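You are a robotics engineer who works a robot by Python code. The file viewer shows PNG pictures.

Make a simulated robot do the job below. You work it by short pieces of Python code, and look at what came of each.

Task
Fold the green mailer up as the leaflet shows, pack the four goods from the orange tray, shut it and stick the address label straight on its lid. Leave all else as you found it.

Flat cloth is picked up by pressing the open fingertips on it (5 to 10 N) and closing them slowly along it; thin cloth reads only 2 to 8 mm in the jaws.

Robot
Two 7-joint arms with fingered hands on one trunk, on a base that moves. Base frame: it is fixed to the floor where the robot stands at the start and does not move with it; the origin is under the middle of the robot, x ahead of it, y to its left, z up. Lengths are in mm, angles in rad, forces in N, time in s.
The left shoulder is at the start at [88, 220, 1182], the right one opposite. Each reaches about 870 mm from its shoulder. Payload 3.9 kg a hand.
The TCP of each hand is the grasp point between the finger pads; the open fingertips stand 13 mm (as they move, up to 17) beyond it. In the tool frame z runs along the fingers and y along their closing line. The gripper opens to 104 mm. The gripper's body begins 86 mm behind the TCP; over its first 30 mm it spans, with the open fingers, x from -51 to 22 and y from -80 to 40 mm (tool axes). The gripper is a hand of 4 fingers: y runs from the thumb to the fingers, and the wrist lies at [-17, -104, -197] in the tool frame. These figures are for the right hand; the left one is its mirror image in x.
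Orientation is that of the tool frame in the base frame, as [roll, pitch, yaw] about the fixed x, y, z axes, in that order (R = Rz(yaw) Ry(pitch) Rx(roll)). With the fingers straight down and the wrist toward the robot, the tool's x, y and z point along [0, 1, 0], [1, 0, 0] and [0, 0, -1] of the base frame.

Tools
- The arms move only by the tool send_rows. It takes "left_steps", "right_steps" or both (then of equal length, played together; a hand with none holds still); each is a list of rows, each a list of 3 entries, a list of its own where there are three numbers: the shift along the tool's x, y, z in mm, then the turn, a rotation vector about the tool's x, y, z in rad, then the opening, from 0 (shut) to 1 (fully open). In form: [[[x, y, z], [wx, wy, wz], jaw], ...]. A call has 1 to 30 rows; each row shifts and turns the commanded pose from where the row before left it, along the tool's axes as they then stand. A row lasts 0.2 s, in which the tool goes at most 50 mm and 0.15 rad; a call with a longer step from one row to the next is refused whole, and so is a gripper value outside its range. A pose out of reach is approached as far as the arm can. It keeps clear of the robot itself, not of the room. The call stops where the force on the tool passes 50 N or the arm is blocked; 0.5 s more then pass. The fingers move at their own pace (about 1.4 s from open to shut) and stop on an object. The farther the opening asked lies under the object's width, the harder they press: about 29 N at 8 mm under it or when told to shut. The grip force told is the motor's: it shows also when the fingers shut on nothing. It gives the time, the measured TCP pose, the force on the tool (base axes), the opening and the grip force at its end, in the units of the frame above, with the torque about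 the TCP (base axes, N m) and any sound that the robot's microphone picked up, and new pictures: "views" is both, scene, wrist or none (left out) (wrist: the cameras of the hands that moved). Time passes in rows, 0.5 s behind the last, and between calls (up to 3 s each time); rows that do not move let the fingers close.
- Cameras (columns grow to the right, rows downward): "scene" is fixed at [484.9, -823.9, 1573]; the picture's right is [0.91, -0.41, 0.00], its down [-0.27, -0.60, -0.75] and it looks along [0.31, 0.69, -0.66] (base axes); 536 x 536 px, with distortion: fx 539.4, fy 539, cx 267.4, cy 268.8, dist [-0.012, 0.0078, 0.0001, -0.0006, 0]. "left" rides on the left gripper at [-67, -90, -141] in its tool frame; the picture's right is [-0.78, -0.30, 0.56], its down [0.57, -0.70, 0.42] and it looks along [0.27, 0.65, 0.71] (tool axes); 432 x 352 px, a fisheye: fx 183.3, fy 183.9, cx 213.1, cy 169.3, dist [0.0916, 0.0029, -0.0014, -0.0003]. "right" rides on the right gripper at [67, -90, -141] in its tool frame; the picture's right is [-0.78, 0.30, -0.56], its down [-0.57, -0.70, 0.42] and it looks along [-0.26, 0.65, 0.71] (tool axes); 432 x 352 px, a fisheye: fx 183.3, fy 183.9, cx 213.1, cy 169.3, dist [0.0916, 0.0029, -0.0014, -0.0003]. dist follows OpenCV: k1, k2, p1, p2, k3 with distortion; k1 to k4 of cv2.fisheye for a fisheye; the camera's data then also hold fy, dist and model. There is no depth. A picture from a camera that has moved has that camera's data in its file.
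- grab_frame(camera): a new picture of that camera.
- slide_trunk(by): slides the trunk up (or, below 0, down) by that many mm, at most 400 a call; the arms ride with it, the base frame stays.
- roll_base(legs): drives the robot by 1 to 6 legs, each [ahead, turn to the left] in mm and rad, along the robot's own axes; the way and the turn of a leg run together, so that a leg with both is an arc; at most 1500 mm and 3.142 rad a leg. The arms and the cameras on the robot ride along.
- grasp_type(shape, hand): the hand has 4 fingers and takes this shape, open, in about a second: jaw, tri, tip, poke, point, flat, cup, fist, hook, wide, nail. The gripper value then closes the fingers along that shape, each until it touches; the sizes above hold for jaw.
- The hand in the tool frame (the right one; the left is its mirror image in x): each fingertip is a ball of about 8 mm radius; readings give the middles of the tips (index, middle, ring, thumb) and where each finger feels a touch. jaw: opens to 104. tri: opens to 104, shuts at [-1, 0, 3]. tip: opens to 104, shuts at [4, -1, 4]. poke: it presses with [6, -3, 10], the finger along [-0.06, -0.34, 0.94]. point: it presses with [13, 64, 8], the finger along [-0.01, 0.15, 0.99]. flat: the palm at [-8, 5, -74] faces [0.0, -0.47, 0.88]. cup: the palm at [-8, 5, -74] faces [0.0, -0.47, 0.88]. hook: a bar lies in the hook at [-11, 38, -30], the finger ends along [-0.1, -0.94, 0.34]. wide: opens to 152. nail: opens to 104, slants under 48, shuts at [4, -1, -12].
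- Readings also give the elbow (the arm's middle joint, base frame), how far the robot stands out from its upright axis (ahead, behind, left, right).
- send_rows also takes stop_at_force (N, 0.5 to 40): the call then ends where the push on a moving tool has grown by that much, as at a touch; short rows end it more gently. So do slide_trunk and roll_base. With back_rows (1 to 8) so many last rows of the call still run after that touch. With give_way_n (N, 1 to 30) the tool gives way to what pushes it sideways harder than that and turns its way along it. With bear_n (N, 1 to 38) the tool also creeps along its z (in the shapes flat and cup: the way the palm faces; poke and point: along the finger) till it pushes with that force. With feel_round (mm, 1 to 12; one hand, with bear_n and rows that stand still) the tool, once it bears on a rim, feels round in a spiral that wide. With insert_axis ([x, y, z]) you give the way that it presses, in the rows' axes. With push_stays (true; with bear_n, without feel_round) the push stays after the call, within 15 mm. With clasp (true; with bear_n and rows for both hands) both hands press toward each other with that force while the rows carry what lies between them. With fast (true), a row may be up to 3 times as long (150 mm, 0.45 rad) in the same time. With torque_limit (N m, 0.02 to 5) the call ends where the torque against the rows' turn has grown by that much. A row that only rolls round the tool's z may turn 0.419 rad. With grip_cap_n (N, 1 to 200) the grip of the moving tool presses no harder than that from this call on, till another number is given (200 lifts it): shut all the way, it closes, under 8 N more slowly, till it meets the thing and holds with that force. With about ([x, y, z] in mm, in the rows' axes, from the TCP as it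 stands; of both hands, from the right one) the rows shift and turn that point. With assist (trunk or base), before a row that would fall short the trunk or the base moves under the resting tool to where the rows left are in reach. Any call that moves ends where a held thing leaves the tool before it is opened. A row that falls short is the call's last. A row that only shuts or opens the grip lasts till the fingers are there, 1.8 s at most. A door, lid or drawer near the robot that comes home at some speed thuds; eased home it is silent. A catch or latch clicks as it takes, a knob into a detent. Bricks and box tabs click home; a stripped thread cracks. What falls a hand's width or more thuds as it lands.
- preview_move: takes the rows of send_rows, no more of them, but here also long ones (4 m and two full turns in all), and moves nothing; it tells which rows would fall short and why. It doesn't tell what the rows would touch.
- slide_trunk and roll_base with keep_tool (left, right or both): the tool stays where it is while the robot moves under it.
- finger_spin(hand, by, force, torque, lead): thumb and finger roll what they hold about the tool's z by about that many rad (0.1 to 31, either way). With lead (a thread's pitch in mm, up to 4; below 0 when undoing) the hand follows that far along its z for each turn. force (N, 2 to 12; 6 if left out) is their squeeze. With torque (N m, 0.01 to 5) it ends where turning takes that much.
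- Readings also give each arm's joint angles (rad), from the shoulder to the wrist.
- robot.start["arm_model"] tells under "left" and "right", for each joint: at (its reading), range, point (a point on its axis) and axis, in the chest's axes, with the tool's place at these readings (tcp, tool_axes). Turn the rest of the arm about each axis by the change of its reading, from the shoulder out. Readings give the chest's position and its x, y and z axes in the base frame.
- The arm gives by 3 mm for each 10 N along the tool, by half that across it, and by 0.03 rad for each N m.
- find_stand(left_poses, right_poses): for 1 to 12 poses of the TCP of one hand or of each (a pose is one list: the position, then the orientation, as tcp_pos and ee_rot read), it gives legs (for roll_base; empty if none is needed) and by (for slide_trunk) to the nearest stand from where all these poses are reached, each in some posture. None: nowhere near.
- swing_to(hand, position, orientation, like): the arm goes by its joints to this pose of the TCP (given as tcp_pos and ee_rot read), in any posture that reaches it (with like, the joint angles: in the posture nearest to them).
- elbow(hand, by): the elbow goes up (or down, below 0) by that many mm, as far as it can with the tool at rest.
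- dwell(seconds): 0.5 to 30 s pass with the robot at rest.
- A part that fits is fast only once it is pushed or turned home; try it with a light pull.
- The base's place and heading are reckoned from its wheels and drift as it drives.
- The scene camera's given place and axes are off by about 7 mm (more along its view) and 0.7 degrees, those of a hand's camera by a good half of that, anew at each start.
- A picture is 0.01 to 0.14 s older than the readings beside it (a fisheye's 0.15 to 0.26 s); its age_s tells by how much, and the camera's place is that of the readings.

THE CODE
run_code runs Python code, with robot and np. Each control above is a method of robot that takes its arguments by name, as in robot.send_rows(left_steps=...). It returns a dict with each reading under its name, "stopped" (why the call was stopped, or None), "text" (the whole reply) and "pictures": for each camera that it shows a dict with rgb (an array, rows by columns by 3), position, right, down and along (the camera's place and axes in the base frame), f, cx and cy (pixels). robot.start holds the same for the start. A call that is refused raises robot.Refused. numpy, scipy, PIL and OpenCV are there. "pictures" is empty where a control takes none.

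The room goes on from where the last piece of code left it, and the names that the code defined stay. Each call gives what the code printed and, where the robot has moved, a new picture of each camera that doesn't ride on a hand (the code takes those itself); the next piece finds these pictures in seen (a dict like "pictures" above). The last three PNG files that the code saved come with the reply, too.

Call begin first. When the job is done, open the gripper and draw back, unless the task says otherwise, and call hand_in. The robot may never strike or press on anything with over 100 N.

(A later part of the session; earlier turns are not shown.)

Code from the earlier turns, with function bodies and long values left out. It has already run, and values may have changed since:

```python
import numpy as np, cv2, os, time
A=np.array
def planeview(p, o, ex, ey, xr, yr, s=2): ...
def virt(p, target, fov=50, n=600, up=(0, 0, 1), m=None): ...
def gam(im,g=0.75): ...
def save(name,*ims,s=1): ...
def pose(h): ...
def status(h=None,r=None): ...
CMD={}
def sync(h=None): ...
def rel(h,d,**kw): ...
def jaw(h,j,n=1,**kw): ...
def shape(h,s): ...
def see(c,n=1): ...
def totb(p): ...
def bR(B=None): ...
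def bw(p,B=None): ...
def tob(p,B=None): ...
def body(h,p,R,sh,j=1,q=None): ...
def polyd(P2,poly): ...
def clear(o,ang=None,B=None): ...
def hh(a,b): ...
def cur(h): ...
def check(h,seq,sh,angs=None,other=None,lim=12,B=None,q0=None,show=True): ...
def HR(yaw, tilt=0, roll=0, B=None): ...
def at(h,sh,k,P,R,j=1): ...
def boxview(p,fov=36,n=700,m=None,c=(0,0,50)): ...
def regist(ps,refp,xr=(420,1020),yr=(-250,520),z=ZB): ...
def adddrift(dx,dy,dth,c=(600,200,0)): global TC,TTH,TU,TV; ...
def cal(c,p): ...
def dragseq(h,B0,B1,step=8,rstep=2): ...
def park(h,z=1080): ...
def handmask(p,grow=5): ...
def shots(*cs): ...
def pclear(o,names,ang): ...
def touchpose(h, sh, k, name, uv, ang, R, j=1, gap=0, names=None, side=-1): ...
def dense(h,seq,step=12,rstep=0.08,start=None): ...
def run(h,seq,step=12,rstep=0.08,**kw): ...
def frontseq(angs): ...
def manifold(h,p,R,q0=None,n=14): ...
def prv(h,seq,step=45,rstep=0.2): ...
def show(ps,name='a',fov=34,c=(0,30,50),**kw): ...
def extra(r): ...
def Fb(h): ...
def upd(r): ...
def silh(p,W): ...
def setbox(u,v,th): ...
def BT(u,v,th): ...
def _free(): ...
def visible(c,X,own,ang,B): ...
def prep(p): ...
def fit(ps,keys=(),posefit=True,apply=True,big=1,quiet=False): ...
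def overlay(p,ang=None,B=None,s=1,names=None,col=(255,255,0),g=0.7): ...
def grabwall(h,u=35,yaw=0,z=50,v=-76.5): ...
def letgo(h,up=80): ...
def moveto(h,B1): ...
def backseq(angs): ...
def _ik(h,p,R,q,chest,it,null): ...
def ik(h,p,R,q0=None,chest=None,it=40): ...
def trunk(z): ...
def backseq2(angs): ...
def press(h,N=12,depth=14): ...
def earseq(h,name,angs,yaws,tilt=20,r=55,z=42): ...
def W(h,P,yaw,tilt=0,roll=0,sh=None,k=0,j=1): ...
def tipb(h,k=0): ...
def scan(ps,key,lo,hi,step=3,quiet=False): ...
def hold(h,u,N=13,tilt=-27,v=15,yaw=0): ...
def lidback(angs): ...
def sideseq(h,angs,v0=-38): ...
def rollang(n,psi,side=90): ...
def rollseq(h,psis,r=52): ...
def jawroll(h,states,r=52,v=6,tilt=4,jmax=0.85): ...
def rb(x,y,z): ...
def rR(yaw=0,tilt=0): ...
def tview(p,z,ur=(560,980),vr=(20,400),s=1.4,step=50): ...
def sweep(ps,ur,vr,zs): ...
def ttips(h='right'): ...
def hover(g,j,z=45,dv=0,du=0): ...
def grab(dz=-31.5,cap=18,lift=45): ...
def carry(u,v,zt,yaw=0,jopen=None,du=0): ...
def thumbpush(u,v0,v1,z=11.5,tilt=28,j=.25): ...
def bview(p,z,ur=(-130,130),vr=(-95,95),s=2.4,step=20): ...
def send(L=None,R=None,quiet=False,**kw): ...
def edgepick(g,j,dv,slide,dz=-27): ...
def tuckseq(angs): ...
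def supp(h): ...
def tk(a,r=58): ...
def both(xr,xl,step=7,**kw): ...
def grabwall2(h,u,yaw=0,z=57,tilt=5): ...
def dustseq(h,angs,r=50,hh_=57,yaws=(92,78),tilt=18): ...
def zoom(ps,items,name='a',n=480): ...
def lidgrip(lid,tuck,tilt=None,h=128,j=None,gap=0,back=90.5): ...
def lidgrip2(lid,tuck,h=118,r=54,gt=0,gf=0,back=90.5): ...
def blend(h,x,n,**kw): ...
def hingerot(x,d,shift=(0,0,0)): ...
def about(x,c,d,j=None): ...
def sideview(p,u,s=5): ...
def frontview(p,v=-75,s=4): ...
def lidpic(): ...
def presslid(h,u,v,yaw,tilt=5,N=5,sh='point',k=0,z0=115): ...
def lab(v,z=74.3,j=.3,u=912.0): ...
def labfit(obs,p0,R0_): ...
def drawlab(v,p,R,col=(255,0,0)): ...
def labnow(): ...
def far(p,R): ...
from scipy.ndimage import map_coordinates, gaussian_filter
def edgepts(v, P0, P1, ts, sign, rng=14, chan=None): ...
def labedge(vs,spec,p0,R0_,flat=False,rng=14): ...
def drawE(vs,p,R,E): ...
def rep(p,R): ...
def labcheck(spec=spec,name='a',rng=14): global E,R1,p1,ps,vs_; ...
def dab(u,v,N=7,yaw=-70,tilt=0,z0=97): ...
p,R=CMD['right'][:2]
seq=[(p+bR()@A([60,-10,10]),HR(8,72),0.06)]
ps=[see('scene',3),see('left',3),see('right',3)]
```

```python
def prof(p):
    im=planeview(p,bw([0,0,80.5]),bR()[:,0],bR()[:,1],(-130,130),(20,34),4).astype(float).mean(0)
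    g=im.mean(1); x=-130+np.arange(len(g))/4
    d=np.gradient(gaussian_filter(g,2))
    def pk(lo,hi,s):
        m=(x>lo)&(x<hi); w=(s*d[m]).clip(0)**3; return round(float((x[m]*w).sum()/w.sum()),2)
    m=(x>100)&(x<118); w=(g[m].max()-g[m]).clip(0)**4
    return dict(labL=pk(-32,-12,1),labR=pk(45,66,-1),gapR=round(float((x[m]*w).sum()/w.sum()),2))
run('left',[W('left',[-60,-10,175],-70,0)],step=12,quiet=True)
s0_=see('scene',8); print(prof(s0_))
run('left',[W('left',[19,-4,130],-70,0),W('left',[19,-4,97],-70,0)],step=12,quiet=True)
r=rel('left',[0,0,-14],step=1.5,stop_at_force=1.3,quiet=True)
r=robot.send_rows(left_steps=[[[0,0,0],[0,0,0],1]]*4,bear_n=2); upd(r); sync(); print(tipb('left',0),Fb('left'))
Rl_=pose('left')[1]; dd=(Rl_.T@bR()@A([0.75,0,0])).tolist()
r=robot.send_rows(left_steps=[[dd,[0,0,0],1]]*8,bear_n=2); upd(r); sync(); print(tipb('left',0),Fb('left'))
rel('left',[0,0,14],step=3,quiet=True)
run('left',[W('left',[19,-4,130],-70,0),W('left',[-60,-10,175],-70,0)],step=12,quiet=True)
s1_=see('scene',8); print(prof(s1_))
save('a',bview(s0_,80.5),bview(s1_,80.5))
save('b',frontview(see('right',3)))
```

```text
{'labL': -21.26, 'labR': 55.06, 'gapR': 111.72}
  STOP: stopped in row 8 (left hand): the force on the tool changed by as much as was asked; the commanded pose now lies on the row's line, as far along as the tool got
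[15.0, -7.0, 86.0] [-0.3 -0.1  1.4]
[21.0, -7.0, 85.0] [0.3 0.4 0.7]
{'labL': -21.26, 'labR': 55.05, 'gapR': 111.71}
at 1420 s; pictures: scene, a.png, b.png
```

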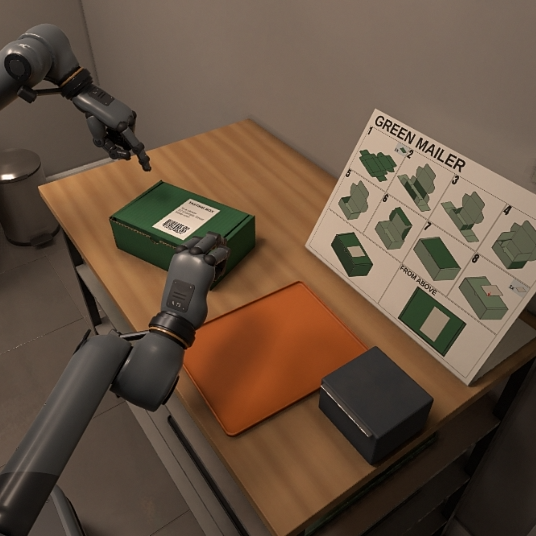

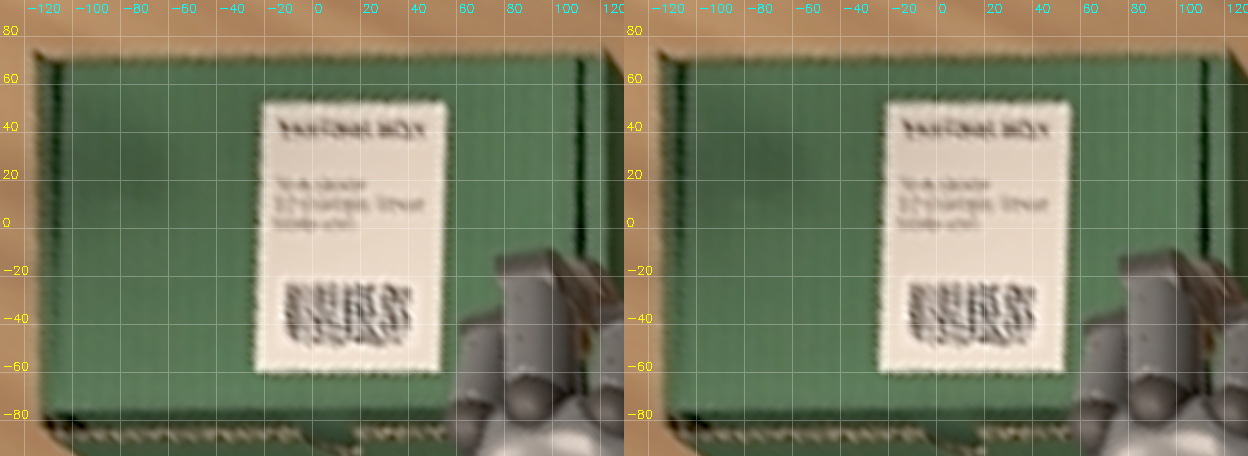

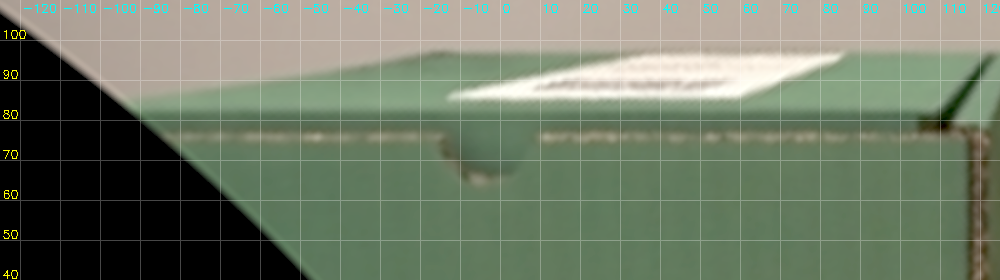

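```python
seqL=[(bw([-230,-70,220]),HR(-70,25),1)]
if prv('left',seqL): run('left',seqL,step=15,quiet=True)
p,R=CMD['right'][:2]; print(tob(p))
seqR=[(bw([290,-190,200]),HR(20,62),0.06)]
if prv('right',seqR): run('right',seqR,step=15,quiet=True)
shape('left','jaw'); shape('right','jaw')
jaw('right',1.0,n=2,grip_cap_n=200); jaw('left',1.0,n=2,grip_cap_n=200)
status()
a0=[see('scene',6),see('left',4),see('right',4)]
r=robot.dwell(seconds=30); upd(r); print([l for l in r['text'].split('\n') if 'sound' in l or 'heard' in l])
a1=[see('scene',6),see('left',4),see('right',4)]
save('a',*[gam(virt(p_,bw([0,0,45]),f,600)['rgb'],0.65) for p_,f in zip(a1,(18,50,42))])
save('b',np.vstack([np.asarray(sideview(a0[0],118)),np.asarray(sideview(a1[0],118))]),np.vstack([np.asarray(frontview(a0[2]))[:,:1000],np.asarray(frontview(a1[2]))[:,:1000]]))
d=np.abs(virt(a0[0],bw([0,0,45]),18,600)['rgb'].astype(float)-virt(a1[0],bw([0,0,45]),18,600)['rgb'].astype(float)).mean(2); print(d.mean(),np.percentile(d,99.9))
```

```text
preview 3 ['every row is in reach']
[ 189.6 -138.8  167.1]
  preview 3 ['every row is in reach']
  >> left_mean force: [0.07, 0.08, -0.07] | right_mean force: [-0.32, 0.0, 0.24]
  >> left_mean force: [0.09, 0.22, -0.06] | right_mean force: [-0.33, -0.23, -0.23]
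L [ 492.6  186.8 1081.9] F [-0.6 -0.1  0.1] open 101.5 grip 0.1 q [0.0, 0.67, 0.42, 2.31, 1.42, -1.38, -0.38]
R [ 688.5 -308.8 1062.5] F [0.1 0.8 0.7] open 95.1 grip 0.0 q [0.23, 1.48, -0.71, 1.97, 0.94, 0.6, 0.33]
[]
0.5955740740740741 39.666666666666664
at 1462 s; pictures: scene, a.png, b.png
```

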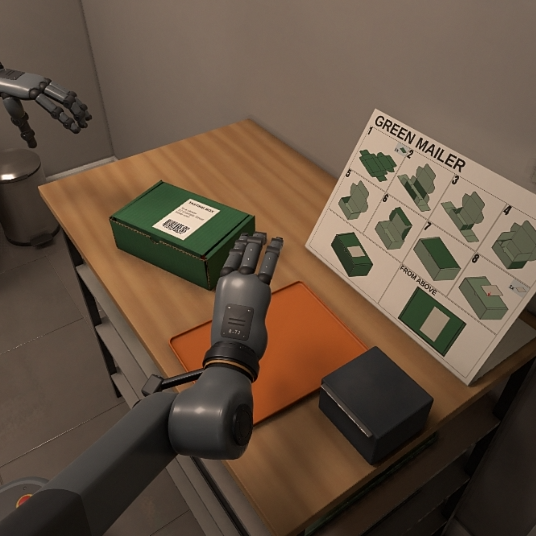

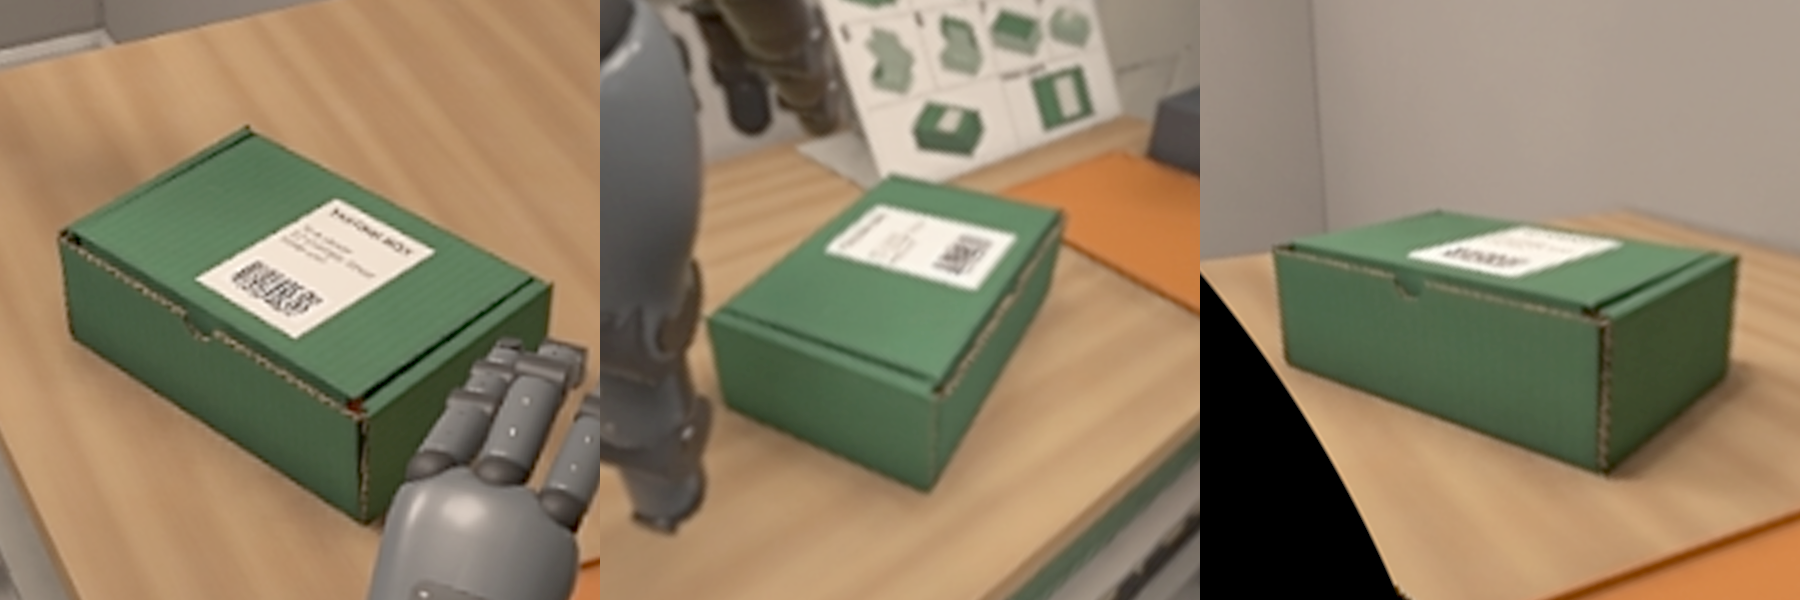

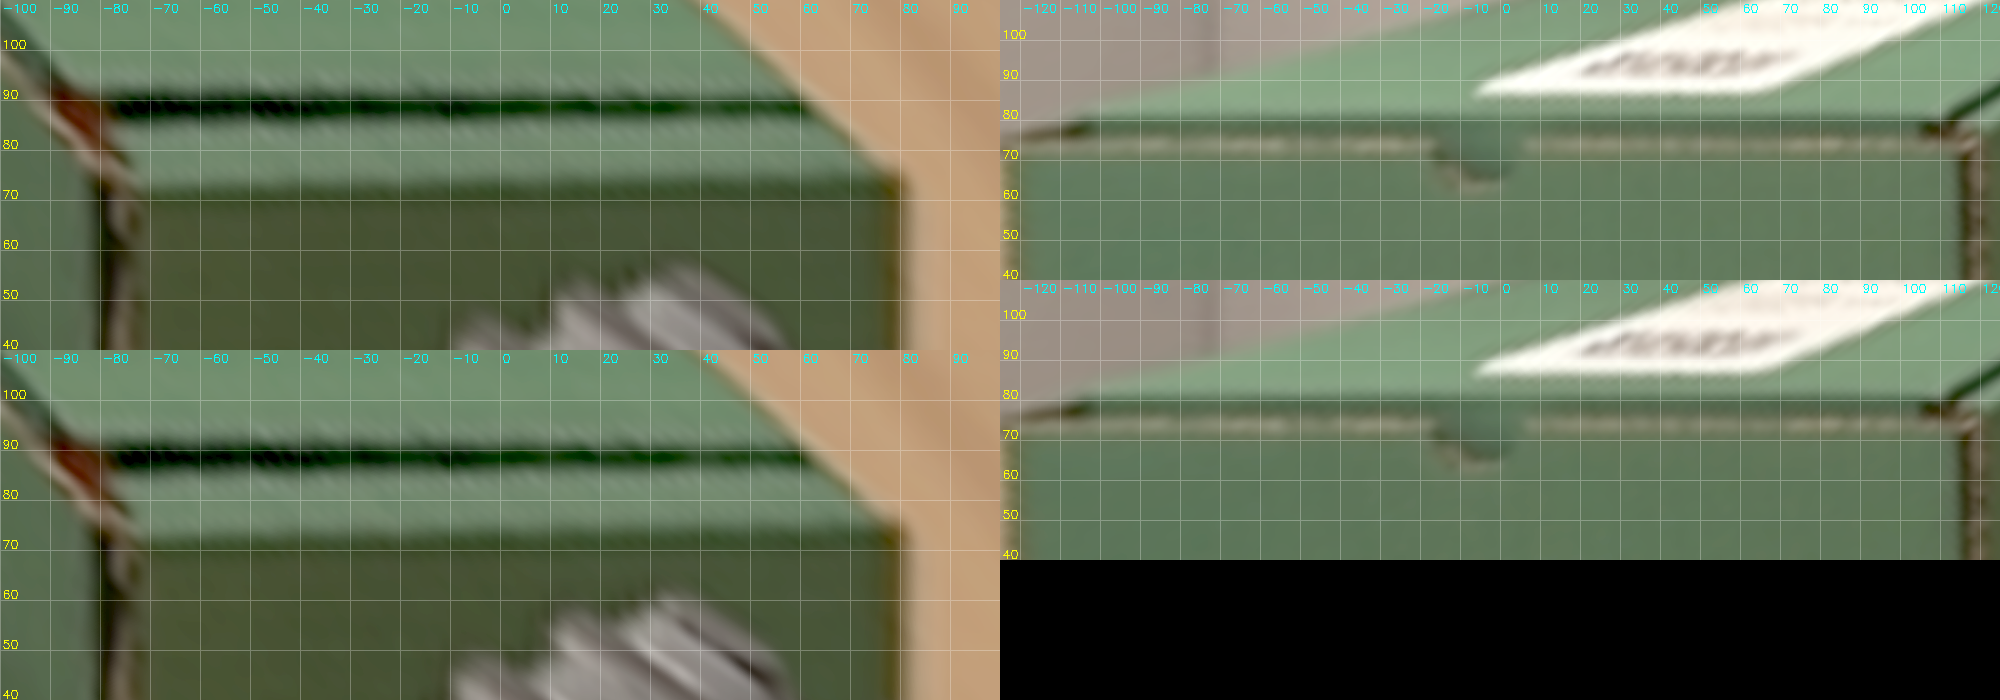

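```python
p,R=CMD['right'][:2]
seqR=[(p+A([-110,-170,40]),R,1.0)]
if prv('right',seqR): run('right',seqR,step=15,quiet=True)
status()
s=see('scene',4)
save('a',np.asarray(robot.start['pictures']['scene']['rgb']),np.asarray(s['rgb']))
save('b',bview(s,80.5))
```

```text
preview 5 ['every row is in reach']
L [ 492.4  186.6 1082. ] F [-0.4 -0.4  0. ] open 101.5 grip 0.0 q [0.0, 0.67, 0.42, 2.31, 1.42, -1.38, -0.38]
R [ 577.9 -480.3 1103.3] F [-0.8 -0.4 -0.2] open 95.4 grip 0.1 q [-0.15, 2.22, -0.85, 2.06, 1.17, 1.42, 0.36]
at 1468 s; pictures: scene, a.png, b.png
```

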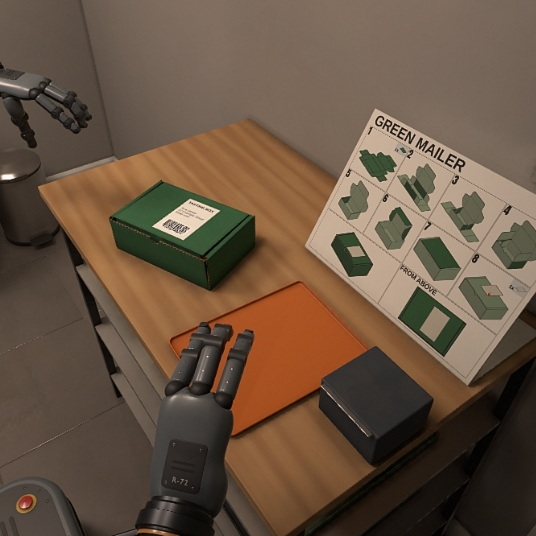

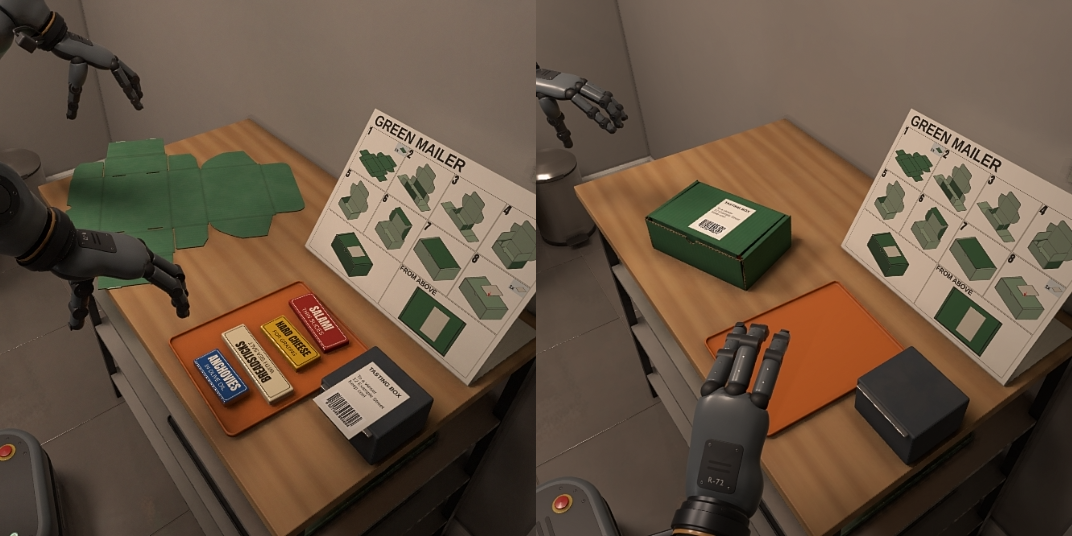

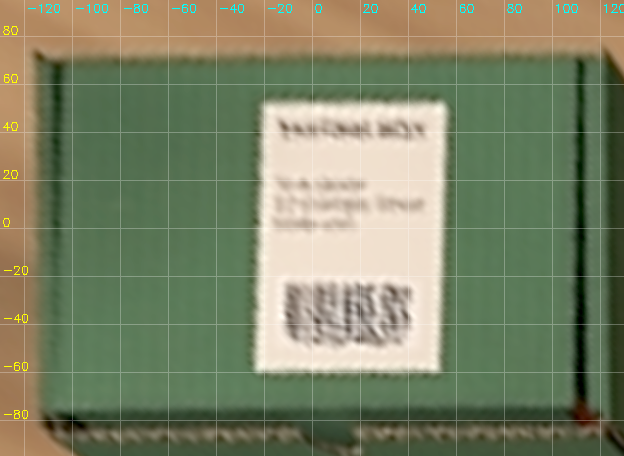

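Request:
hand_in()

```text
Handed in.
```

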